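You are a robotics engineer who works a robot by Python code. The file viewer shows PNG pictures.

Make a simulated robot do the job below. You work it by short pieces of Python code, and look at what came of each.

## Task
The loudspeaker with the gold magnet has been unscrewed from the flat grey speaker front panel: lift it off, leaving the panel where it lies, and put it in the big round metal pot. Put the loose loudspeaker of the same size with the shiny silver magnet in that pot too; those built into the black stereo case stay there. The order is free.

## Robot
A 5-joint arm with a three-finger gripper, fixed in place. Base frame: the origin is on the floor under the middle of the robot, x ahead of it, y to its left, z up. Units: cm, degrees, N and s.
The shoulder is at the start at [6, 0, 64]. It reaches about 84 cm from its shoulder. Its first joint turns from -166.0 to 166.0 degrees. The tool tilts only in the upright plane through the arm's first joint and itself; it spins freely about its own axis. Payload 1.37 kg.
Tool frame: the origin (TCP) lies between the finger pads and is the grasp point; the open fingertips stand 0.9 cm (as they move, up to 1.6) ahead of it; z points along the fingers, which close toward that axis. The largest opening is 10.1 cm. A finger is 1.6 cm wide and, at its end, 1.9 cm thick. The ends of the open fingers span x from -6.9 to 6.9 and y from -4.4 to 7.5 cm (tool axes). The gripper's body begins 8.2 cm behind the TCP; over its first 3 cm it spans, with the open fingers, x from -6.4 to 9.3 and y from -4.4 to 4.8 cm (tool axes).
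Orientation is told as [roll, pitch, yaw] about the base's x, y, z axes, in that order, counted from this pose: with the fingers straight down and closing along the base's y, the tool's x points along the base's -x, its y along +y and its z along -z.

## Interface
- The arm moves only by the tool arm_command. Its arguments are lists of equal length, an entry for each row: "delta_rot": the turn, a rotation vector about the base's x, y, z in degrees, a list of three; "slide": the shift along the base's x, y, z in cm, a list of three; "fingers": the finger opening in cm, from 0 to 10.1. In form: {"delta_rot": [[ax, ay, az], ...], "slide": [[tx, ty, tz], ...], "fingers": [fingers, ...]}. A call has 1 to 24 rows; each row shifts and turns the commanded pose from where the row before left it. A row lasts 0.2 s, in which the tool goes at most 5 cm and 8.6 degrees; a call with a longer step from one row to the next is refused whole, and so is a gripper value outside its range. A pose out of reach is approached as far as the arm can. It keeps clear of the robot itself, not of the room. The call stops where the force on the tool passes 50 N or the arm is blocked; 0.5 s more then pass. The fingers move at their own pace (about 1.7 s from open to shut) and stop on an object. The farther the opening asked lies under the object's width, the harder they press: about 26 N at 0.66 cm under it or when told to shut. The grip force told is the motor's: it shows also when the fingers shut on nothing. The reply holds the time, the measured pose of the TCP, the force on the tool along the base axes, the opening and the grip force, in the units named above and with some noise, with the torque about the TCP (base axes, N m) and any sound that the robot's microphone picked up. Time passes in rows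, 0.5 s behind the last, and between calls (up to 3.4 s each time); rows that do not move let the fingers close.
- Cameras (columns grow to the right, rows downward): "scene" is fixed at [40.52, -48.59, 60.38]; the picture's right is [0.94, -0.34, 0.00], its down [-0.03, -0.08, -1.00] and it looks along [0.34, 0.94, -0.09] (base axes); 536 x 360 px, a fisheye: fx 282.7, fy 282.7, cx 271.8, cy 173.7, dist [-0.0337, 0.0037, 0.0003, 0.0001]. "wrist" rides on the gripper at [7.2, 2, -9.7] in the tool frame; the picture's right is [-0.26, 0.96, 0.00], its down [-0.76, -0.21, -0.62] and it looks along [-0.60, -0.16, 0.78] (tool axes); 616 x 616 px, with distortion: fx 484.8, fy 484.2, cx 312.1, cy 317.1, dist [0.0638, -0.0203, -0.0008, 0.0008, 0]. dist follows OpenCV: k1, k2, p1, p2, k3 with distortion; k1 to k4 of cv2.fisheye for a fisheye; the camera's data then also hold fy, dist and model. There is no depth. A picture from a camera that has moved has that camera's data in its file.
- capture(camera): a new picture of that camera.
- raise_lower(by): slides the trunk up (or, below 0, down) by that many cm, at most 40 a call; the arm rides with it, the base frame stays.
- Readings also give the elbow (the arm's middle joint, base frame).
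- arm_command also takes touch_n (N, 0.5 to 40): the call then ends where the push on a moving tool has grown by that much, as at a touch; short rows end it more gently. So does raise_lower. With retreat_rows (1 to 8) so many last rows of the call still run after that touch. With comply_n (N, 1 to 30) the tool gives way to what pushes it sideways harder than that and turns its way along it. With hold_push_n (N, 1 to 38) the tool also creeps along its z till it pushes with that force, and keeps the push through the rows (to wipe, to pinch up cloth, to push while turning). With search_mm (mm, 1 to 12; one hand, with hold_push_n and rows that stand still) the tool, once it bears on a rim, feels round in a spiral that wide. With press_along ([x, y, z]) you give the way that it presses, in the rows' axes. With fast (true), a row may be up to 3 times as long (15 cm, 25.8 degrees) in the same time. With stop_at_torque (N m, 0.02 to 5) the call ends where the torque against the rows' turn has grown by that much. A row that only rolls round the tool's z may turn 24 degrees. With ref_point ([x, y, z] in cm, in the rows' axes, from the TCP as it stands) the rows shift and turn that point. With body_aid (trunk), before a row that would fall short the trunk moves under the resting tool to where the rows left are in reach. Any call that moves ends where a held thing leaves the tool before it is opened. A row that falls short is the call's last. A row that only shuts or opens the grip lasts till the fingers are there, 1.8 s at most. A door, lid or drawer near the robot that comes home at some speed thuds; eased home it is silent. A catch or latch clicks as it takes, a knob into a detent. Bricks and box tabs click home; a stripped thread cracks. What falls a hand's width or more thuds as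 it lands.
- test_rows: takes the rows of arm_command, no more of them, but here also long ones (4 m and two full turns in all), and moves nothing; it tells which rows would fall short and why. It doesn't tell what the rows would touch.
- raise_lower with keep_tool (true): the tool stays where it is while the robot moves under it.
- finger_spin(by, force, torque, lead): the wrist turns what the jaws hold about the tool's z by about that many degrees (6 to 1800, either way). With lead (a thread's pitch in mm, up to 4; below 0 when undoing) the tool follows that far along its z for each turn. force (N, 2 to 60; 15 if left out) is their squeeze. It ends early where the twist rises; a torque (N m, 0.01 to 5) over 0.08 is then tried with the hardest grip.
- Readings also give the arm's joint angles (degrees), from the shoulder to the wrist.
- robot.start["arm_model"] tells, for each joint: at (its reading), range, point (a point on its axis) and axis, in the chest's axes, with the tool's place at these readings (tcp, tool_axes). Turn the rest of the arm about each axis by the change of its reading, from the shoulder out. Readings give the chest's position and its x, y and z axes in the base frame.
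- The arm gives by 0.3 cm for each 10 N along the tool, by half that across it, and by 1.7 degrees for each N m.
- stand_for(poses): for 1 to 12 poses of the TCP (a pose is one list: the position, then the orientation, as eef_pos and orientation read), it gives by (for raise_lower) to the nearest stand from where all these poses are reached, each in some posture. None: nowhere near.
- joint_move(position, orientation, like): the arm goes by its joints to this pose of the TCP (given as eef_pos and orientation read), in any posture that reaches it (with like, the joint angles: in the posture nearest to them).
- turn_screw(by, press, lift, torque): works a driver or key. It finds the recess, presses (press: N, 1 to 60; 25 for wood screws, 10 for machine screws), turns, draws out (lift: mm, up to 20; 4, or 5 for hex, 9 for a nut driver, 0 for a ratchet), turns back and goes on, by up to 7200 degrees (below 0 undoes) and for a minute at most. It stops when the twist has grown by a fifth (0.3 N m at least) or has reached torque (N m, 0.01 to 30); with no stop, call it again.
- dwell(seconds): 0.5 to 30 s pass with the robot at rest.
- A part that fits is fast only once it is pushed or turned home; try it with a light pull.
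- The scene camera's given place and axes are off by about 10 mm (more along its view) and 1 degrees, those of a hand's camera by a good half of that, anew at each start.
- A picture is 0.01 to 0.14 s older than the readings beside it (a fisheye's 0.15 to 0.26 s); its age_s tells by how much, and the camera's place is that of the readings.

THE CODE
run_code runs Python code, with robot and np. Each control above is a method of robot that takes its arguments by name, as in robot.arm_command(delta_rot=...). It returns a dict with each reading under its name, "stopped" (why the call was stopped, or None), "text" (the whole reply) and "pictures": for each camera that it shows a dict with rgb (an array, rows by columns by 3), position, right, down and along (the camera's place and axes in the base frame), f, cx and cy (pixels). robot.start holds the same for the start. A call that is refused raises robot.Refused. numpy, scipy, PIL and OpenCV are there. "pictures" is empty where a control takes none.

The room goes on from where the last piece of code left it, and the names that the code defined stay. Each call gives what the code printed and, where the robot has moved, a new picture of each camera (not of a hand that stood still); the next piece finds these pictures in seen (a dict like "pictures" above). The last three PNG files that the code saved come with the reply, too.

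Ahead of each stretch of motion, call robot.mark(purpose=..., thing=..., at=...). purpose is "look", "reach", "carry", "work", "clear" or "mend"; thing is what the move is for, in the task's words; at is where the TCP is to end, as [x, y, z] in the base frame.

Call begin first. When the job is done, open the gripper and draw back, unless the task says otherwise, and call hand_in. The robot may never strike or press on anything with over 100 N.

Request:
begin()

```text
The code runs in /workdir/runs/start0.
clock: 0.0
eef_pos: [30.52, -24.95, 34.76]
orientation: [0.1, 0.0, 0.0]
ft_force: [0.5, 0.4, -0.7]
torque: [0.0, 0.02, 0.04]
width: 9.83
finger_force: 0.0
joint angles: [45.4, 48.7, 0.0, 122.8, 0.0, 8.5, -45.3]
elbow: [25.48, -19.47, 83.66]
trunk travel left (down, up): [-3.9, 55.1]
chest position: [0.03, -0.01, 64.01]
chest axes: [[1.0, -0.0002, 0.0003], [0.0002, 1.0, 0.0001], [-0.0003, -0.0001, 1.0]]
at 0 s; pictures: scene, wrist
```

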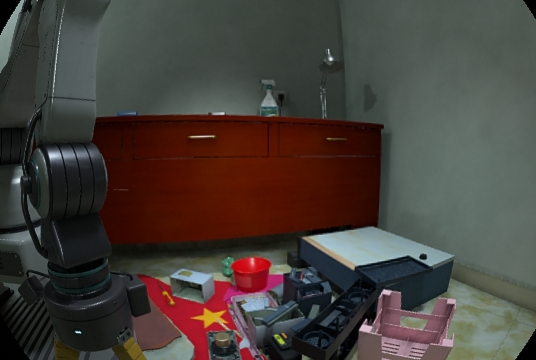

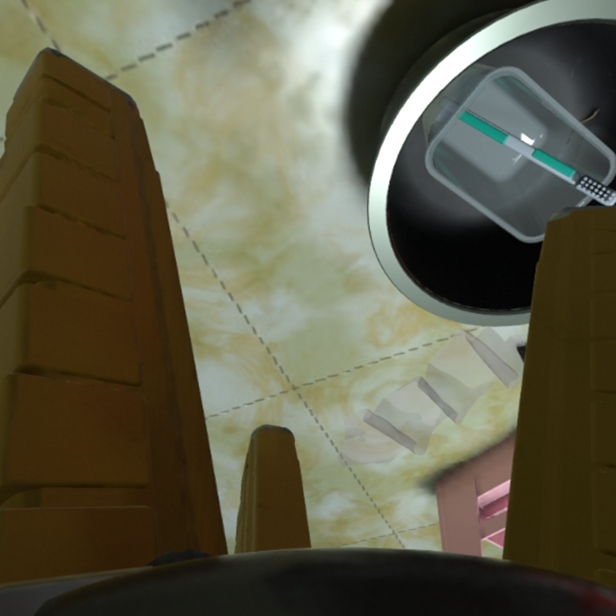

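```python
import cv2, json
from PIL import Image
s=robot.start
for k,v in s.items():
    if k not in('pictures',): print(k, v)
for k,p in s['pictures'].items():
    print(k,{a:b for a,b in p.items() if a!='rgb'})
im=s['pictures']['scene']['rgb']
Image.fromarray(im[200:360,100:480]).resize((1520,640),Image.LANCZOS).save('sc.png')
```

```text
stopped None
text clock: 0.0
eef_pos: [30.52, -24.95, 34.76]
orientation: [0.1, 0.0, 0.0]
ft_force: [0.5, 0.4, -0.7]
torque: [0.0, 0.02, 0.04]
width: 9.83
finger_force: 0.0
joint angles: [45.4, 48.7, 0.0, 122.8, 0.0, 8.5, -45.3]
elbow: [25.48, -19.47, 83.66]
trunk travel left (down, up): [-3.9, 55.1]
chest position: [0.03, -0.01, 64.01]
chest axes: [[1.0, -0.0002, 0.0003], [0.0002, 1.0, 0.0001], [-0.0003, -0.0001, 1.0]]
clock 0.0
eef_pos [30.52, -24.95, 34.76]
orientation [0.1, 0.0, 0.0]
ft_force [0.5, 0.4, -0.7]
torque [0.0, 0.02, 0.04]
width 9.83
finger_force 0.0
joint angles [45.4, 48.7, 0.0, 122.8, 0.0, 8.5, -45.3]
elbow [25.48, -19.47, 83.66]
trunk travel left (down, up) [-3.9, 55.1]
chest position [0.03, -0.01, 64.01]
chest axes [[1.0, -0.0002, 0.0003], [0.0002, 1.0, 0.0001], [-0.0003, -0.0001, 1.0]]
arm_model {'at': [45.35, 48.69, 0.0, 122.79, 0.0, 8.51, -45.34], 'range': [[-164.0, 164.0], [-84.0, 118.0], [0.0, 0.0], [2.0, 147.0], [0.0, 0.0], [-115.0, 115.0], [-172.0, 172.0]], 'point': [[6.01, 0.01, -15.63], [6.02, 0.01, 0.01], [11.37, -5.41, 6.69], [25.48, -19.68, 19.67], [28.78, -23.04, 11.86], [30.64, -24.92, -5.85], [30.64, -24.92, -12.85]], 'axis': [[-0.0003, -0.0001, -1.0], [0.7115, 0.7027, -0.0003], [0.0, 0.0, 0.0], [0.7115, 0.7027, -0.0003], [0.0, 0.0, 0.0], [0.7115, 0.7027, -0.0003], [-0.0003, -0.0002, -1.0]], 'slides': [False, False, False, False, False, False, False], 'tcp': [30.64, -24.93, -29.34], 'tool_axes': [[-1.0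, 0.0002, 0.0003], [0.0002, 1.0, -0.0002], [-0.0003, -0.0002, -1.0]]}
scene {'position': array([ 40.52, -48.59,  60.38]), 'right': array([ 0.9393, -0.3432,  0.    ]), 'down': array([-0.0299, -0.0819, -0.9962]), 'along': array([ 0.3418,  0.9357, -0.0872]), 'f': 282.7, 'cx': 271.8, 'cy': 173.7, 'fy': 282.7, 'dist': array([-0.0337,  0.0037,  0.0003,  0.0001]), 'model': 'fisheye', 'age_s': 0.215}
wrist {'position': array([ 23.34, -22.99,  44.38]), 'right': array([2.661e-01, 9.640e-01, 5.000e-04]), 'down': array([ 0.7559, -0.2089,  0.6205]), 'along': array([ 0.5983, -0.1647, -0.7842]), 'f': 484.8, 'cx': 312.1, 'cy': 317.1, 'fy': 484.2, 'dist': array([ 0.0638, -0.0203, -0.0008,  0.0008,  0.    ]), 'model': 'radial', 'age_s': 0.045}
at 0 s; pictures: sc.png
```

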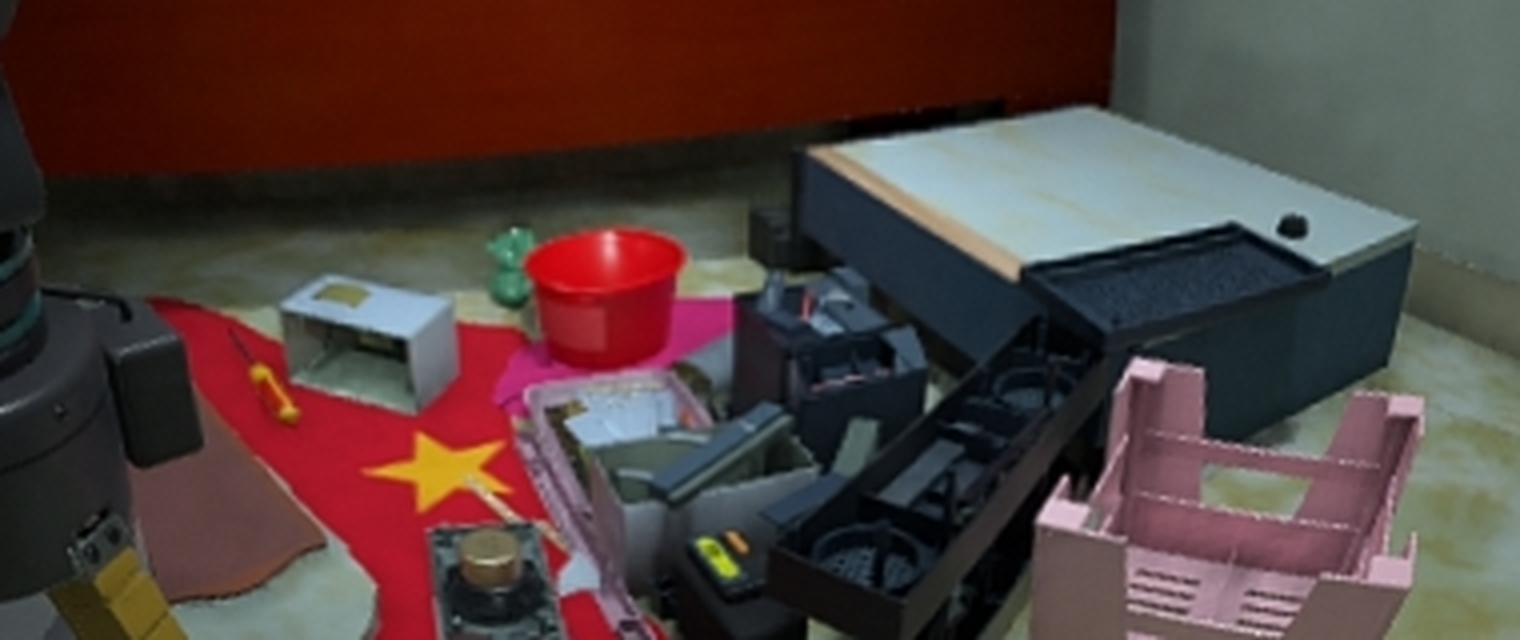

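```python
def ray(p,u,v):
    K=np.array([[p['f'],0,p['cx']],[0,p.get('fy',p['f']),p['cy']],[0,0,1]])
    pts=np.array([[[u,v]]],float)
    if p['model']=='fisheye':
        n=cv2.fisheye.undistortPoints(pts,K,np.array(p['dist'],float))[0,0]
    else:
        n=cv2.undistortPoints(pts,K,np.array(p['dist'],float))[0,0]
    d=n[0]*np.array(p['right'])+n[1]*np.array(p['down'])+np.array(p['along'])
    return np.array(p['position'],float), d/np.linalg.norm(d)
def atz(p,u,v,z):
    o,d=ray(p,u,v); return o+d*(z-o[2])/d[2]
def proj(p,P):
    P=np.atleast_2d(np.array(P,float))-p['position']
    c=np.stack([P@p['right'],P@p['down'],P@p['along']],1)
    K=np.array([[p['f'],0,p['cx']],[0,p.get('fy',p['f']),p['cy']],[0,0,1]])
    d=np.array(p['dist'],float)
    if p['model']=='fisheye':
        r=np.hypot(c[:,0],c[:,1]); th=np.arctan2(r,c[:,2])
        td=th*(1+d[0]*th**2+d[1]*th**4+d[2]*th**6+d[3]*th**8)
        x=td*c[:,0]/np.maximum(r,1e-9); y=td*c[:,1]/np.maximum(r,1e-9)
    else:
        x=c[:,0]/c[:,2]; y=c[:,1]/c[:,2]; r2=x*x+y*y
        k=1+d[0]*r2+d[1]*r2**2+d[4]*r2**3
        bad=(c[:,2]<=0)|(r2>1.5)
        x,y=x*k+2*d[2]*x*y+d[3]*(r2+2*x*x), y*k+d[2]*(r2+2*y*y)+2*d[3]*x*y
        x[bad]=-9;y[bad]=-9
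    return np.stack([K[0,0]*x+K[0,2],K[1,1]*y+K[1,2]],1)
def tri(obs):
    A=np.zeros((3,3));b=np.zeros(3)
    R=[ray(*o) for o in obs]
    for o,d in R:
        M=np.eye(3)-np.outer(d,d);A+=M;b+=M@o
    X=np.linalg.solve(A,b)
    return X,[np.linalg.norm(np.cross(X-o,d)) for o,d in R]
def ortho(p,z,x0,x1,y0,y1,s=10,grid=10,gam=1.0):
    # up = +x, left = +y
    xs=np.arange(x1,x0,-1/s); ys=np.arange(y1,y0,-1/s)
    X,Y=np.meshgrid(xs,ys,indexing='ij')
    uv=proj(p,np.stack([X.ravel(),Y.ravel(),np.full(X.size,z)],1)).astype(np.float32)
    o=cv2.remap(np.ascontiguousarray(p['rgb']),uv[:,0].reshape(X.shape),uv[:,1].reshape(X.shape),cv2.INTER_CUBIC)
    o=(255*(o/255.)**gam).astype(np.uint8)
    if grid:
        for x in np.arange(np.ceil(x0/grid)*grid,x1,grid):
            r=int((x1-x)*s); cv2.line(o,(0,r),(o.shape[1],r),(0,255,255),1); cv2.putText(o,'x%d'%x,(2,r-2),0,0.45,(255,255,0),1)
        for y in np.arange(np.ceil(y0/grid)*grid,y1,grid):
            c=int((y1-y)*s); cv2.line(o,(c,0),(c,o.shape[0]),(0,255,255),1); cv2.putText(o,'y%d'%y,(c+2,12),0,0.45,(255,255,0),1)
    return o
def crop(p,u0,v0,u1,v1,k,name,gam=1.0):
    im=p['rgb'][v0:v1,u0:u1]
    im=(255*(im/255.)**gam).astype(np.uint8)
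    Image.fromarray(im).resize((im.shape[1]*k,im.shape[0]*k),Image.BICUBIC).save(name)
np.set_printoptions(precision=2,suppress=True)
S0=s['pictures']['scene'];W0=s['pictures']['wrist']
for z in (0,3,5,7): print('gold',z,atz(S0,222,336,z))
for z in (8,12,16):
    print(z,[atz(W0,*q,z) for q in [(368,210),(420,310),(500,326),(400,110),(480,25),(560,0)]])
Image.fromarray(ortho(S0,3,10,130,-20,130,7,gam=0.7)).save('o1.png')
Image.fromarray(ortho(W0,0,10,110,-60,40,9,gam=0.7)).save('o2.png')
crop(S0,180,290,300,360,10,'sc.png',0.7)
```

```text
gold 0 [51.01 28.03  0.  ]
gold 3 [50.49 24.22  3.  ]
gold 5 [50.14 21.68  5.  ]
gold 7 [49.79 19.14  7.  ]
8 [array([ 41.61, -23.31,   8.  ]), array([ 52.98, -20.6 ,   8.  ]), array([ 56.97, -13.5 ,   8.  ]), array([ 34.71, -19.66,   8.  ]), array([ 31.07, -14.03,   8.  ]), array([31.12, -9.28,  8.  ])]
12 [array([ 39.6 , -23.27,  12.  ]), array([ 49.73, -20.86,  12.  ]), array([ 53.27, -14.55,  12.  ]), array([ 33.46, -20.03,  12.  ]), array([ 30.22, -15.01,  12.  ]), array([ 30.26, -10.78,  12.  ])]
16 [array([ 37.59, -23.24,  16.  ]), array([ 46.47, -21.13,  16.  ]), array([ 49.58, -15.59,  16.  ]), array([ 32.21, -20.39,  16.  ]), array([ 29.37, -16.  ,  16.  ]), array([ 29.41, -12.29,  16.  ])]
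at 0 s; pictures: o1.png, o2.png, sc.png
```

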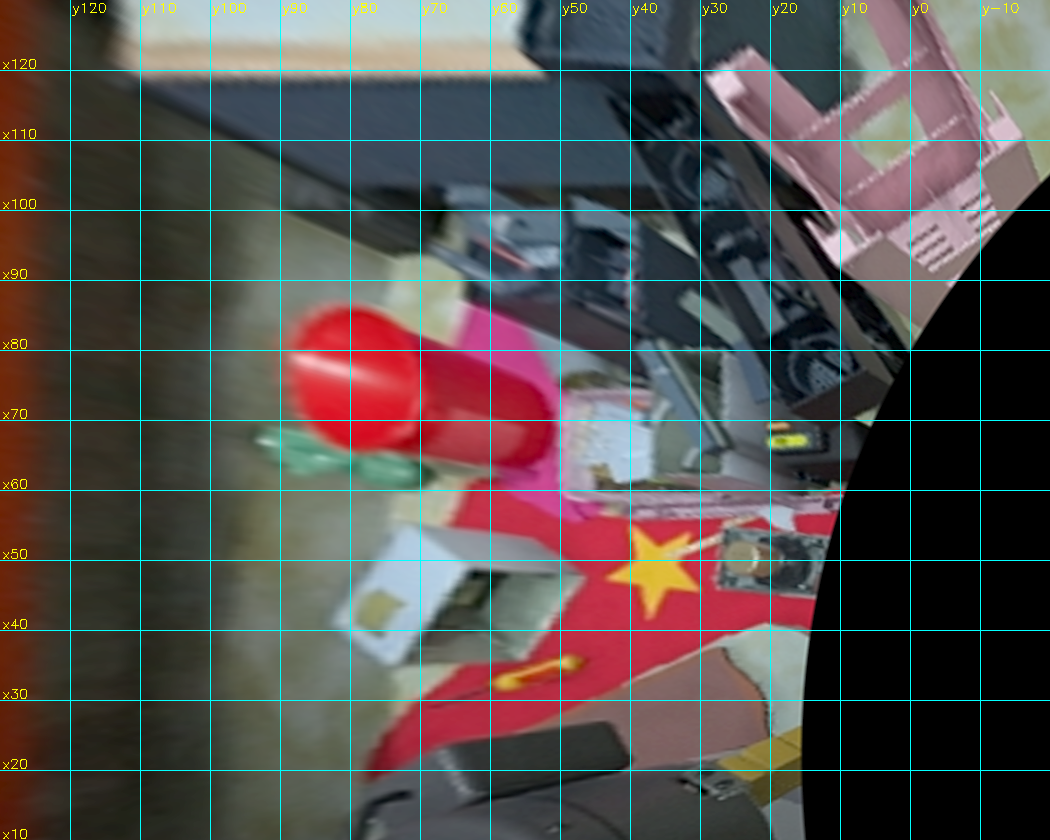

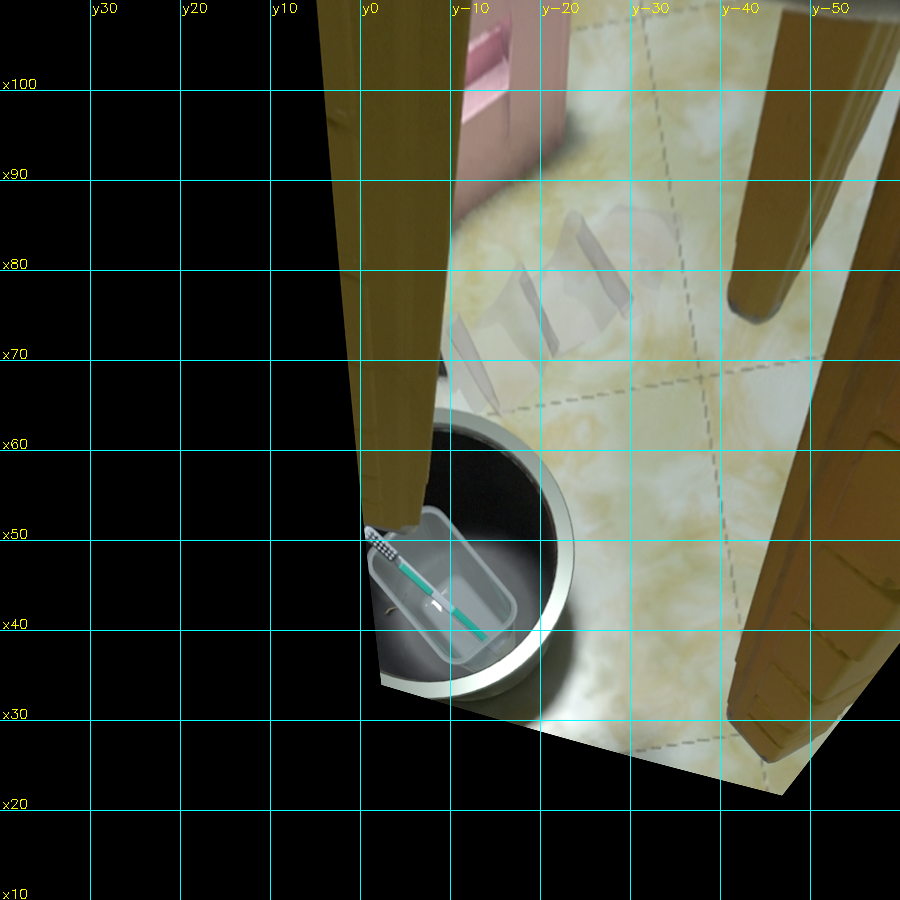

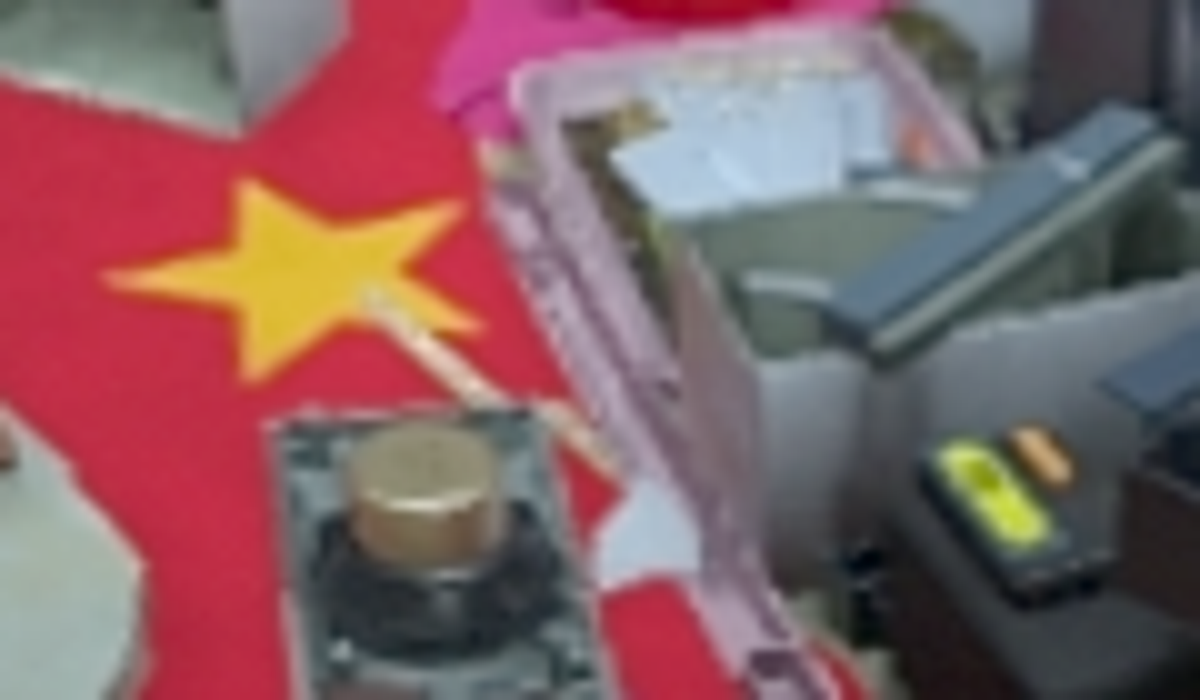

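```python
from scipy.spatial.transform import Rotation as Rot
cur={'pos':np.array(s['eef_pos'],float),'R':Rot.from_euler('xyz',[0,0,0],degrees=True),'f':9.83}
def rows_to(pos,ori=None,f=None,vmax=3.5,wmax=7.0,via=None,nmin=2):
    pts=[cur['pos']]+([np.array(v,float) for v in via] if via else [])+[np.array(pos,float)]
    pts=np.array(pts)
    if via:
        for _ in range(3):
            q=[pts[0]]
            for a,b in zip(pts[:-1],pts[1:]): q+= [0.75*a+0.25*b,0.25*a+0.75*b]
            q.append(pts[-1]); pts=np.array(q)
    L=np.r_[0,np.cumsum(np.linalg.norm(np.diff(pts,axis=0),axis=1))]
    R1=cur['R'] if ori is None else (ori if isinstance(ori,Rot) else Rot.from_euler('xyz',ori,degrees=True))
    rv=(R1*cur['R'].inv()).as_rotvec(degrees=True)
    n=int(max(nmin,np.ceil(1.3*L[-1]/vmax),np.ceil(1.3*np.linalg.norm(rv)/wmax)));n=min(n,24)
    t=(np.arange(n)+.5)/n; w=np.minimum(1,np.minimum(t,1-t)/0.25+0.1); u=np.r_[0,np.cumsum(w)/w.sum()]
    P=np.stack([np.interp(u*L[-1],L,pts[:,i]) for i in range(3)],1)
    f1=cur['f'] if f is None else f
    return dict(delta_rot=[(rv*d).tolist() for d in np.diff(u)],slide=np.diff(P,axis=0).tolist(),fingers=[float(f1)]*n),R1,f1
def go(pos,ori=None,f=None,vmax=3.5,wmax=7.0,via=None,nmin=2,**kw):
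    rows,R1,f1=rows_to(pos,ori,f,vmax,wmax,via,nmin)
    r=robot.arm_command(**rows,**kw)
    cur['f']=f1
    if r['stopped']:
        cur['pos']=np.array(r['eef_pos'],float); cur['R']=Rot.from_euler('xyz',r['orientation'],degrees=True)
    else:
        cur['pos']=np.array(pos,float); cur['R']=R1
    print(r['text'])
    return r
print(robot.stand_for(poses=[[50,21,4,0,0,45],[43,-12,5,0,0,0],[43,-12,30,0,0,0]])['text'])
rows,_,_=rows_to([35,-9,35],[0,0,45])
print(robot.test_rows(**rows)['text'])
robot.mark(purpose='reach',thing='loudspeaker with the gold magnet',at=[35,-9,35])
r=go([35,-9,35],[0,0,45])
```

```text
by: None
every row is in reach
clock: 2.2
eef_pos: [35.06, -8.97, 34.87]
orientation: [0.0, 0.1, 45.1]
ft_force: [-0.5, -0.1, 0.1]
torque: [0.0, -0.02, 0.01]
width: 9.59
finger_force: 0.6
joint angles: [17.1, 46.7, 0.0, 133.5, 0.0, -0.1, -62.1]
elbow: [31.74, -7.8, 84.53]
joints allow a turn about the tool's z of: [230.0, -110.0]
trunk travel left (down, up): [-3.9, 55.1]
chest position: [0.05, 0.02, 64.01]
chest axes: [[1.0, 0.0, 0.0001], [0.0, 1.0, -0.0004], [-0.0001, 0.0004, 1.0]]
at 2 s; pictures: scene, wrist
```

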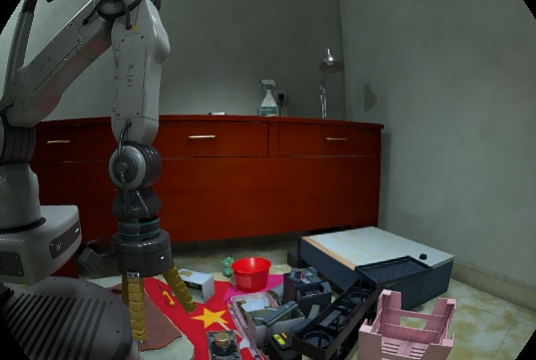

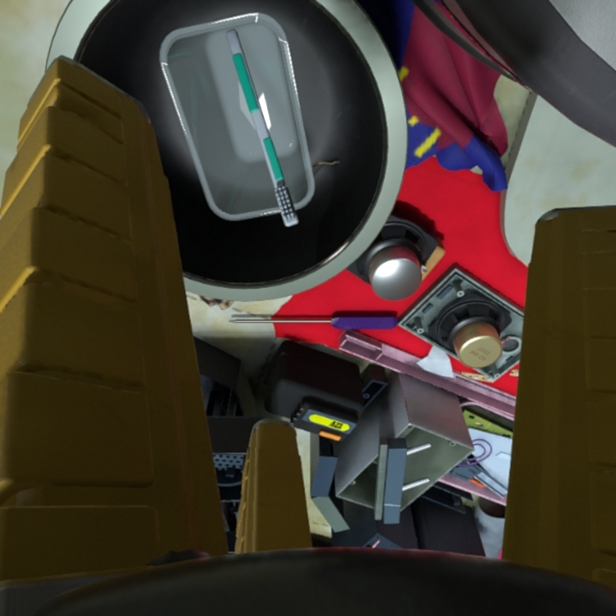

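```python
W1=seen['wrist'];S1=seen['scene']
crop(W1,330,190,540,400,5,'c1.png',0.75)
Image.fromarray(ortho(W1,3,25,80,-30,35,16,gam=0.7)).save('o1.png')
crop(W1,40,0,420,310,3,'c2.png',0.6)
print(tri([(S0,222.5,336,),(W1,479,348)]))
for P in ([50,21,4,0,0,45],[50,21,6,0,0,45],[43,-12,5,0,0,0],[43,-12,30,0,0,0],[47,7,4,0,0,45]):
    print(P,robot.stand_for(poses=[P])['text'])
```

```text
(array([49.98, 20.17,  5.93]), [np.float64(0.22217392933627683), np.float64(0.2221739293362663)])
[50, 21, 4, 0, 0, 45] by: None
[50, 21, 6, 0, 0, 45] by: None
[43, -12, 5, 0, 0, 0] by: 0.0
[43, -12, 30, 0, 0, 0] by: 0.0
[47, 7, 4, 0, 0, 45] by: 0.0
at 2 s; pictures: scene, wrist, c1.png, o1.png, c2.png
```

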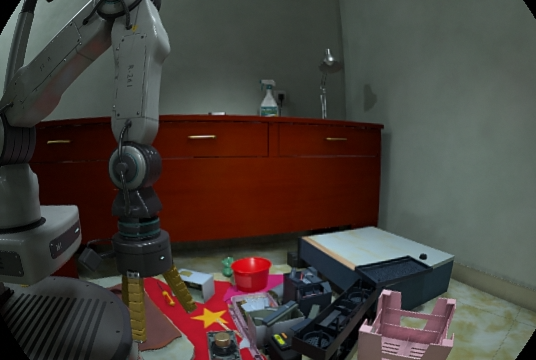

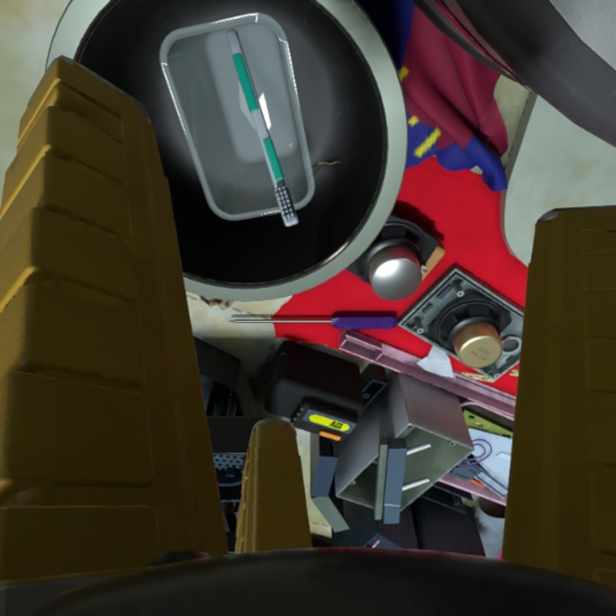

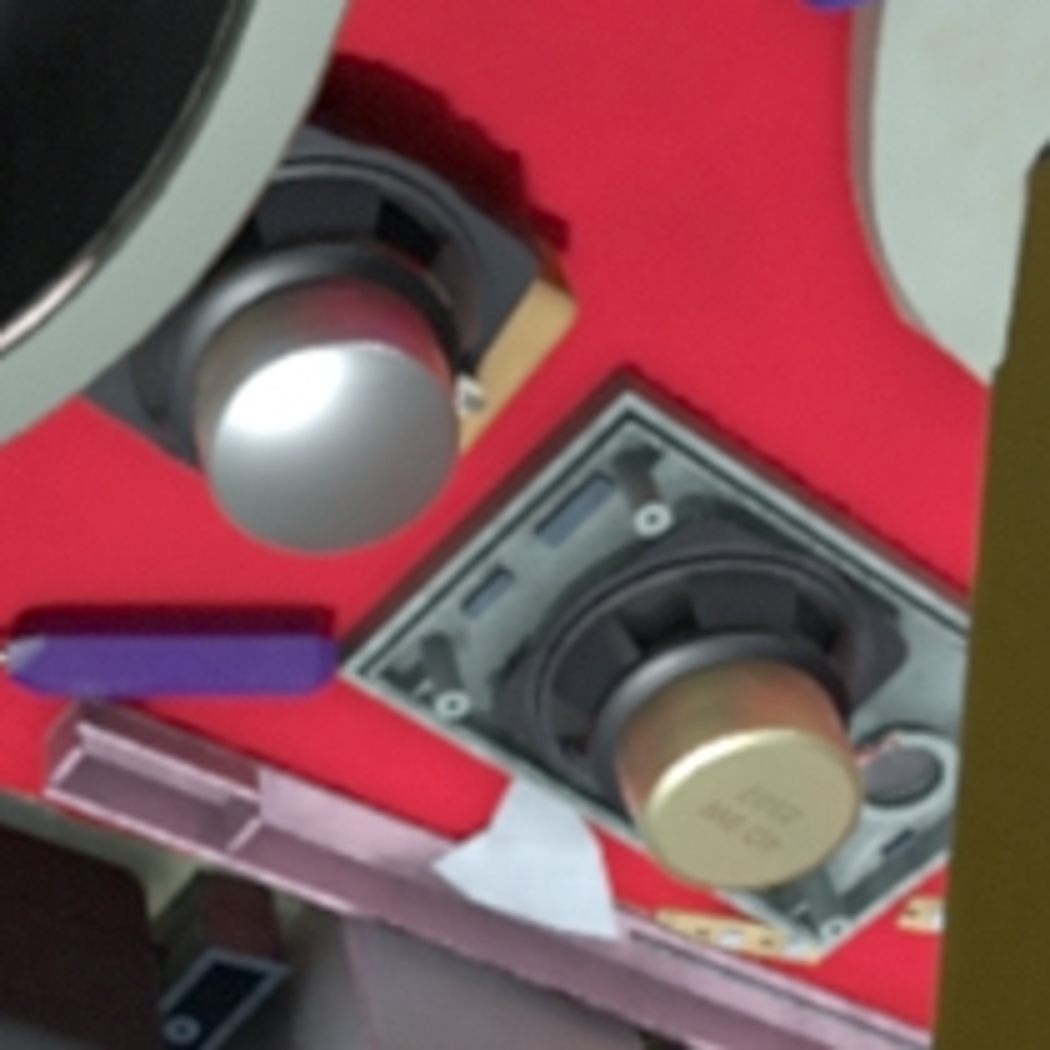

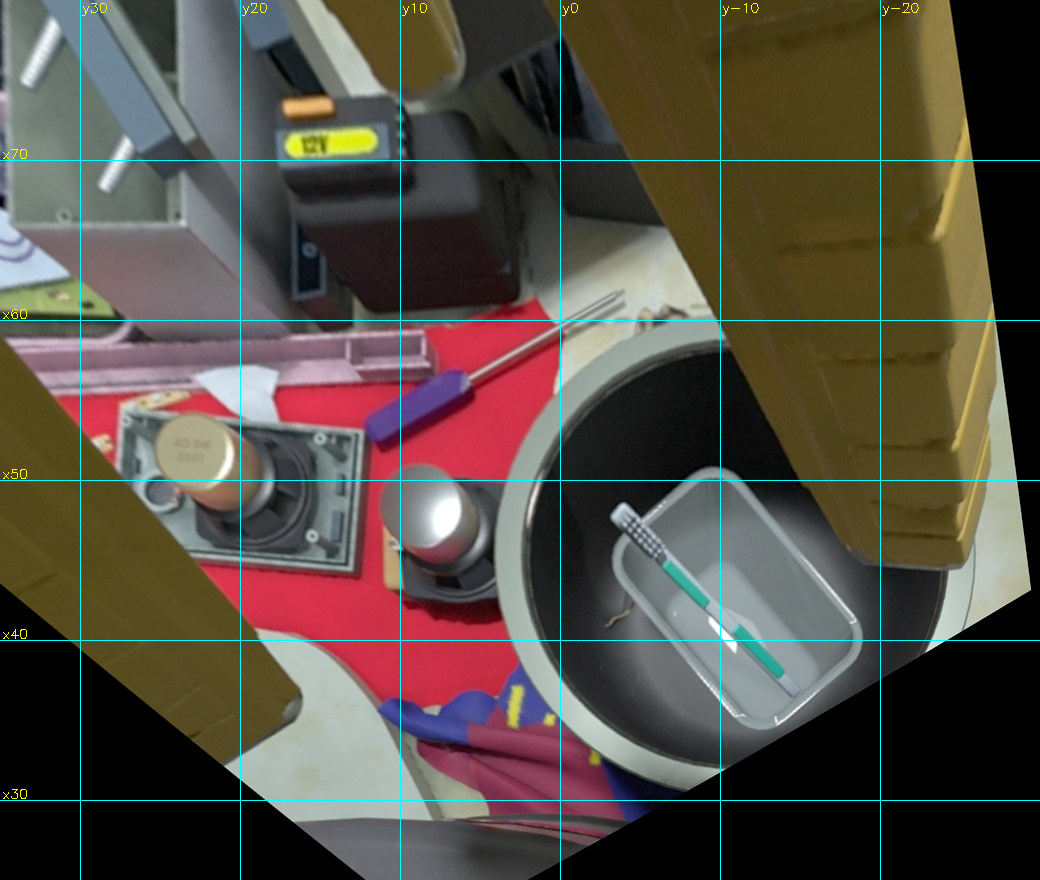

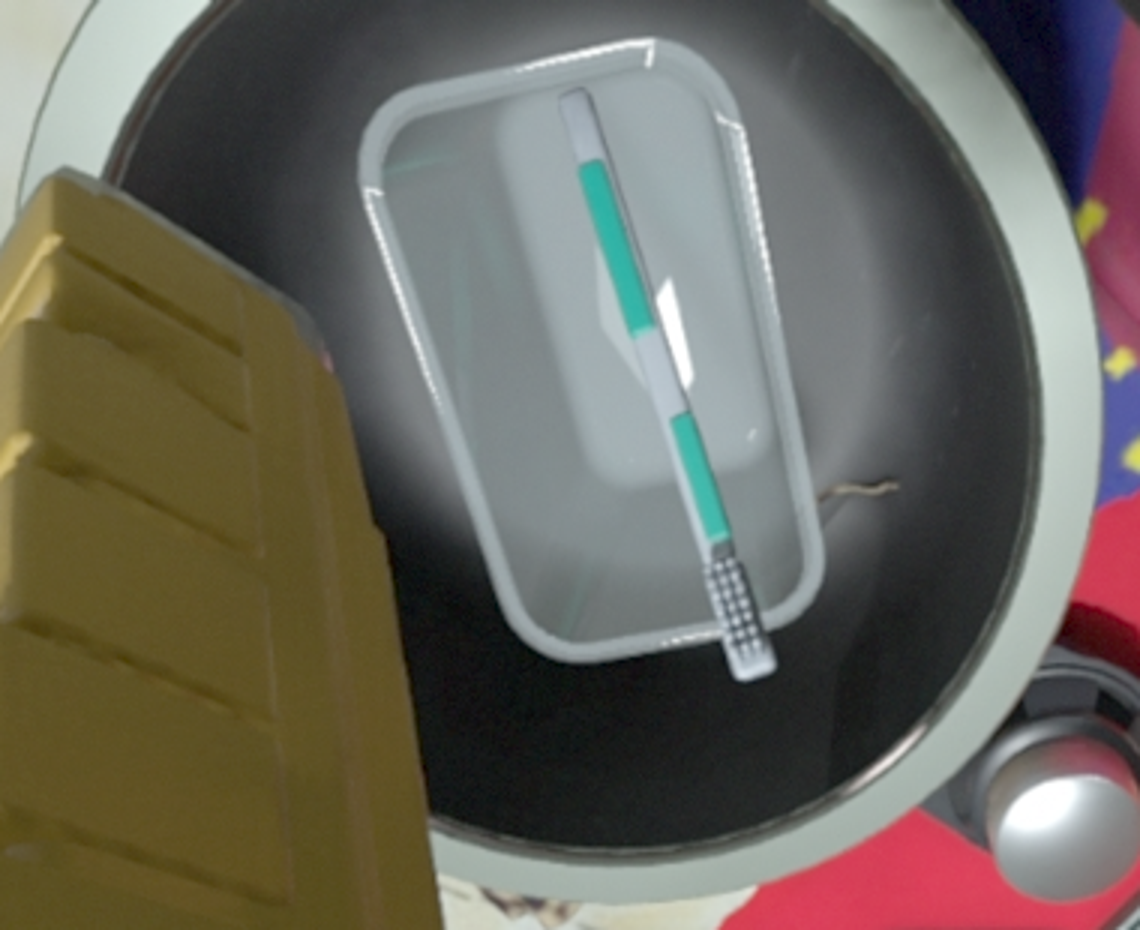

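```python
crop(W0,340,0,616,340,4,'c1.png',0.55)
crop(W1,130,0,410,310,4,'c2.png',0.5)
from scipy.optimize import least_squares
from scipy.ndimage import map_coordinates, gaussian_filter
def edge_pts(p,P3,mask=None,w=6,sign=0,sig=0.8,thr=4):
    uv=proj(p,P3); g=np.stack([gaussian_filter(p['rgb'][...,c].astype(float),sig) for c in range(3)],0)
    t=np.roll(uv,-1,0)-np.roll(uv,1,0); n=np.stack([t[:,1],-t[:,0]],1); n/=np.linalg.norm(n,axis=1)[:,None]+1e-9
    c=uv.mean(0); n*=np.sign(((uv-c)*n).sum(1))[:,None]
    out=[];ss=np.arange(-w,w+.01,0.25)
    for q,m in zip(uv,n):
        if not(w+2<q[0]<g.shape[2]-w-2 and w+2<q[1]<g.shape[1]-w-2): continue
        if mask is not None and not mask(q): continue
        L=q+ss[:,None]*m
        v=np.stack([map_coordinates(g[k],[L[:,1],L[:,0]],order=1) for k in range(3)],1)
        d=np.gradient(v,axis=0)*4
        sc=np.linalg.norm(d,axis=1) if sign==0 else sign*d[:,1]
        i=np.argmax(sc)
        if sc[i]>thr and 0<i<len(ss)-1: out.append(L[i])
    return np.array(out)
def circ(x,y,z,r,n=120):
    a=np.linspace(0,2*np.pi,n,endpoint=False); return np.stack([x+r*np.cos(a),y+r*np.sin(a),np.full(n,z)],1)
def fitc(obs,x0,fixz=None):
    def res(x):
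        z=x[2] if fixz is None else fixz
        return np.concatenate([[np.linalg.norm(atz(p,u,v,z)[:2]-x[:2])-x[3] for u,v in E] for p,E in obs])
    f=least_squares(res,x0,loss='soft_l1',f_scale=0.05); 
    if fixz is not None: f.x[2]=fixz
    return f.x,np.median(np.abs(f.fun))
x,e=fitc([(W0,[(368,210),(420,308),(500,326),(403,110),(480,30),(545,0)]),(W1,[(407,130),(240,301),(362,0),(69,0),(47,60),(349,269)])],[43,-12,10,12])
print(x,e)
for _ in range(2):
    E0=edge_pts(W0,circ(*x),lambda q:not(q[0]>520 and q[1]>200),w=4)
    E1=edge_pts(W1,circ(*x),lambda q:not(q[0]<195 and q[1]>55),w=4)
    x,e=fitc([(W0,E0),(W1,E1)],x);print(x,e,len(E0),len(E1))
pot=x
```

```text
[ 42.26 -11.21  11.22  12.17] 0.1044013546662681
[ 42.04 -11.42  11.58  12.05] 0.05270430697281281 56 56
[ 41.86 -11.5   11.91  11.97] 0.038083736485245545 56 50
at 2 s; pictures: c1.png, c2.png
```

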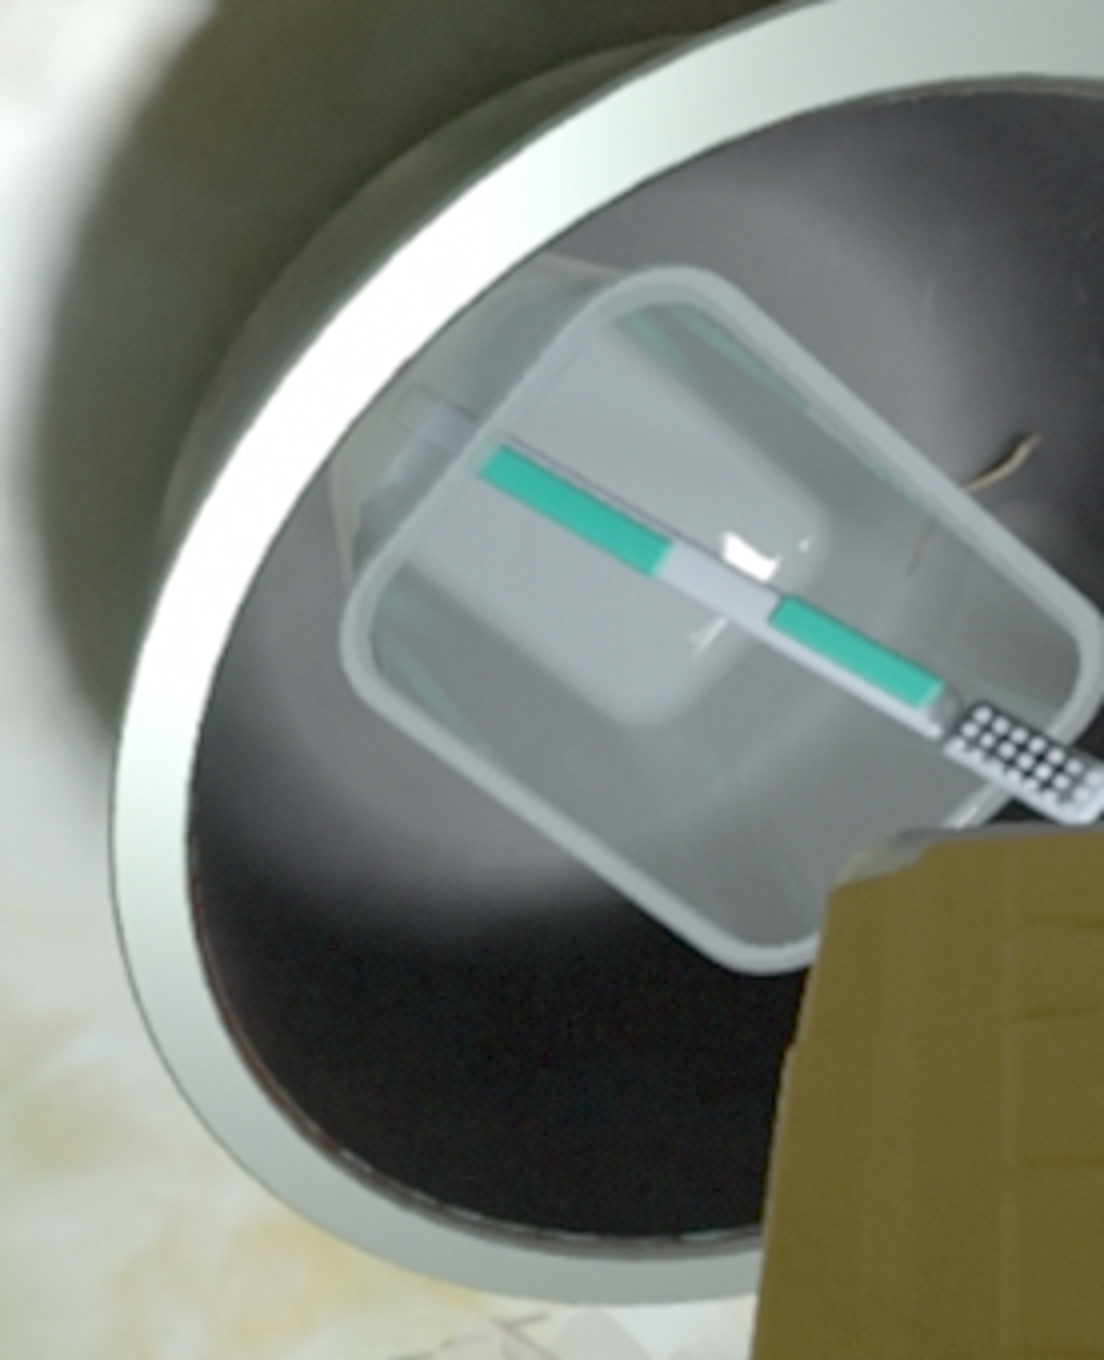

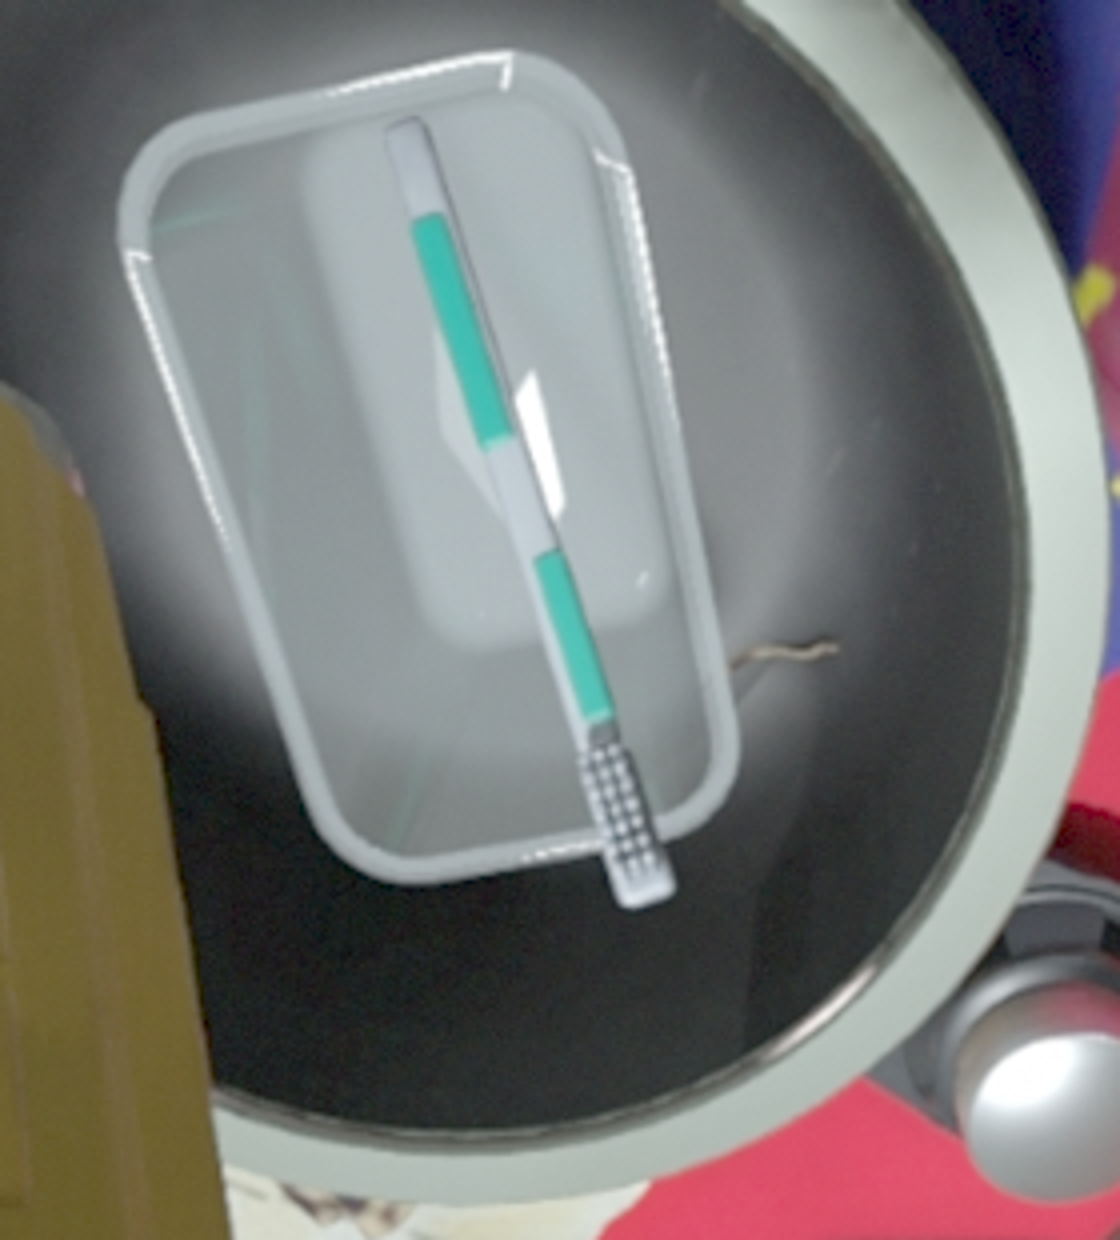

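```python
a=lambda u,v:(W0,340+u/4-.5,v/4-.5); b=lambda u,v:(W1,130+u/4-.5,v/4-.5)
for n,p,q in [('g0',(494,460),(428,217)),('g1',(663,558),(496,443)),('g2',(781,612),(547,556)),('g3',(934,696),(597,718)),('wire',(1036,437),(834,649)),('end',(410,403),(405,122))]:
    print(n,tri([a(*p),b(*q)]))
# tub rim outer
T0=[a(*q) for q in [(340,645),(355,580),(480,430),(600,295),(675,263),(730,283),(900,438),(1085,600),(360,705),(550,840),(720,958),(770,975)]]
T1=[b(*q) for q in [(118,220),(140,145),(200,115),(350,83),(510,50),(590,85),(633,165),(685,450),(738,750),(715,815),(560,862),(410,885),(330,850),(220,555)]]
def rrect_sd(P,x):
    c,s_=np.cos(x[3]),np.sin(x[3]); d=P[:2]-x[:2]; q=np.abs([c*d[0]+s_*d[1],-s_*d[0]+c*d[1]])-(x[4:6]-x[6])
    return np.linalg.norm(np.maximum(q,0))+min(max(q),0)-x[6]
f=least_squares(lambda x:[rrect_sd(atz(*o,x[2]),x) for o in T0+T1],[41,-11,8,0.6,7,4.5,1.5]);tub=f.x
print(tub,np.degrees(tub[3]),np.abs(f.fun).max())
Ei0=[a(*q)[1:] for q in [(187,830),(240,590),(400,365),(620,205),(900,88),(1050,75),(250,1050),(450,1210),(680,1255)]]
Ei1=[b(*q)[1:] for q in [(745,0),(920,200),(1030,560),(975,840),(760,1070),(470,1140),(230,1097)]]
print('inner',fitc([(W0,Ei0),(W1,Ei1)],pot))
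c=lambda u,v:(330+u/5-.5,190+v/5-.5)
G1=[c(*q) for q in [(643,825),(670,768),(760,728),(835,748),(860,800),(820,862),(735,888),(670,870)]]
V1=[c(*q) for q in [(210,455),(245,380),(340,342),(425,365),(457,430),(420,510),(320,551),(240,522)]]
for z in (5,5.5,6,6.5,7): print(z,fitc([(W1,G1)],[50,20,z,2.3],z),fitc([(W1,V1)],[46,6,z,2.3],z))
o=np.hstack([ortho(W0,tub[2],26,58,-27,5,22,5,0.6),ortho(W1,tub[2],26,58,-27,5,22,5,0.6)]);Image.fromarray(o).save('o1.png')
```

```text
g0 (array([ 38.36, -13.95,   1.43]), [np.float64(0.2346554963766873), np.float64(0.23465549637668606)])
g1 (array([ 40.98, -11.03,   2.69]), [np.float64(0.12511765199446645), np.float64(0.12511765199445812)])
g2 (array([41.87, -9.33,  4.65]), [np.float64(0.17422998400715647), np.float64(0.17422998400715584)])
g3 (array([43.49, -7.2 ,  6.75]), [np.float64(0.12563541703160452), np.float64(0.1256354170316088)])
wire (array([42.59, -1.74, -2.09]), [np.float64(0.1424112545052955), np.float64(0.14241125450529965)])
end (array([ 37.62, -15.09,  -1.19]), [np.float64(0.20087323923378567), np.float64(0.20087323923377337)])
[ 41.31 -11.29   7.34   0.7    6.92   4.46   1.94] 39.978576787940604 0.18394761181101527
inner (array([ 41.89, -11.37,  11.5 ,  10.64]), np.float64(0.12490099666211663))
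5 (array([50.65, 21.14,  5.  ,  2.32]), np.float64(0.041054960710120936)) (array([47.4 ,  7.67,  5.  ,  2.41]), np.float64(0.02463781454293601))
5.5 (array([50.37, 20.72,  5.5 ,  2.29]), np.float64(0.040574866646966745)) (array([47.16,  7.41,  5.5 ,  2.38]), np.float64(0.02440992649092455))
6 (array([50.09, 20.29,  6.  ,  2.26]), np.float64(0.04009155394022179)) (array([46.92,  7.16,  6.  ,  2.35]), np.float64(0.02417961245289013))
6.5 (array([49.81, 19.86,  6.5 ,  2.23]), np.float64(0.03960844353620363)) (array([46.68,  6.9 ,  6.5 ,  2.32]), np.float64(0.02394756459844638))
7 (array([49.53, 19.44,  7.  ,  2.2 ]), np.float64(0.03912406246513833)) (array([46.44,  6.64,  7.  ,  2.29]), np.float64(0.023713195954992772))
at 2 s; pictures: o1.png
```

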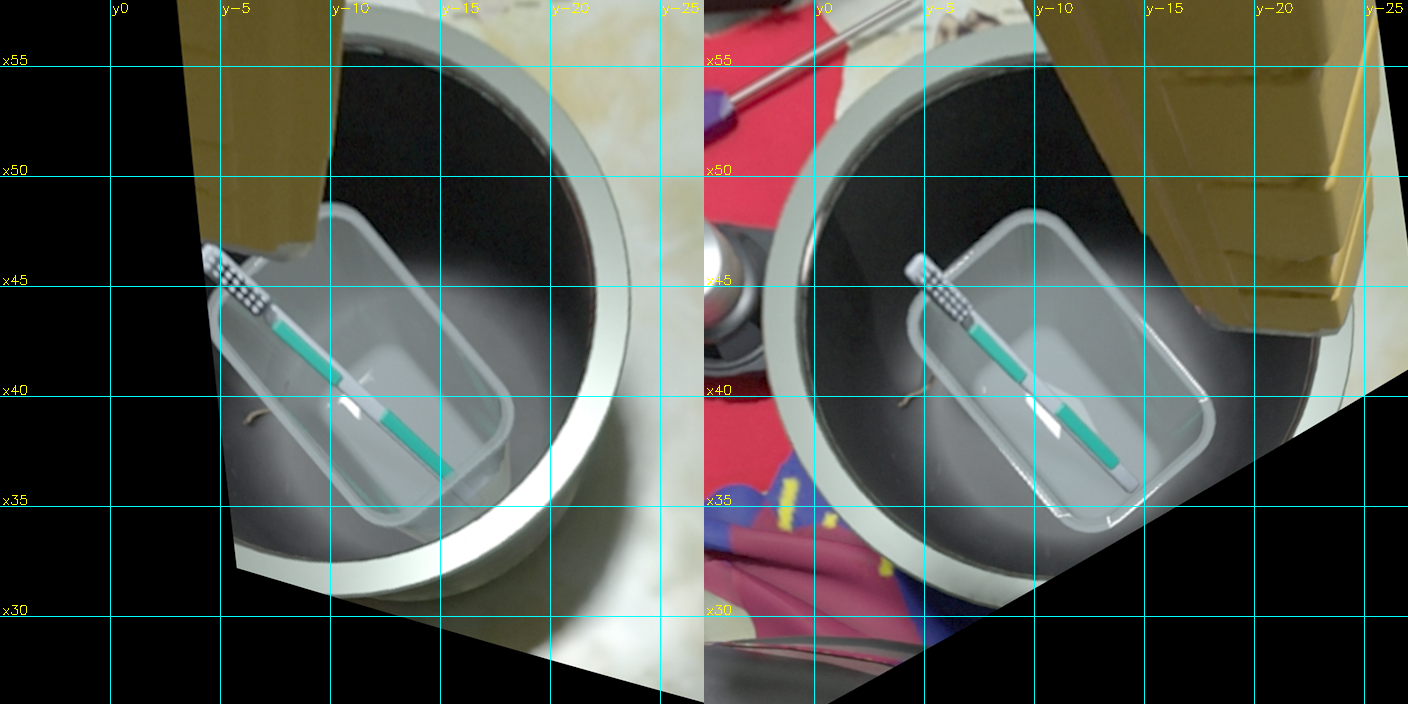

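```python
def tilt_R(pos,yaw,tilt):
    # tilt>0: fingertips point outward, away from the robot
    h=np.arctan2(pos[1],pos[0]-6.03); ax=np.array([np.sin(h),-np.cos(h),0])
    return Rot.from_rotvec(ax*np.radians(tilt))*Rot.from_euler('z',yaw,degrees=True)
for t in (0,3,6,10):
    P=[50,20.2,4.5];R=tilt_R(P,-45,t)
    rows,_,_=rows_to(P,R)
    print(t,robot.test_rows(**rows)['text'],'|',robot.stand_for(poses=[P+R.as_euler('xyz',degrees=True).tolist()])['text'])
crop(S1,60,200,220,360,6,'c1.png',0.6)
crop(S0,0,200,180,360,6,'c2.png',0.6)
```

```text
0 every row is in reach | by: None
3 every row is in reach | by: None
6 every row is in reach | by: None
10 would fall short: row 6 (row 6: the arm can't take that pose from this posture; short by 2.2 cm and 5.0 degrees; another posture of the arm reaches the last pose; with body_aid the robot looks for a place from which the rows are in reach) | by: 0.0
at 2 s; pictures: scene, wrist, c1.png, c2.png
```

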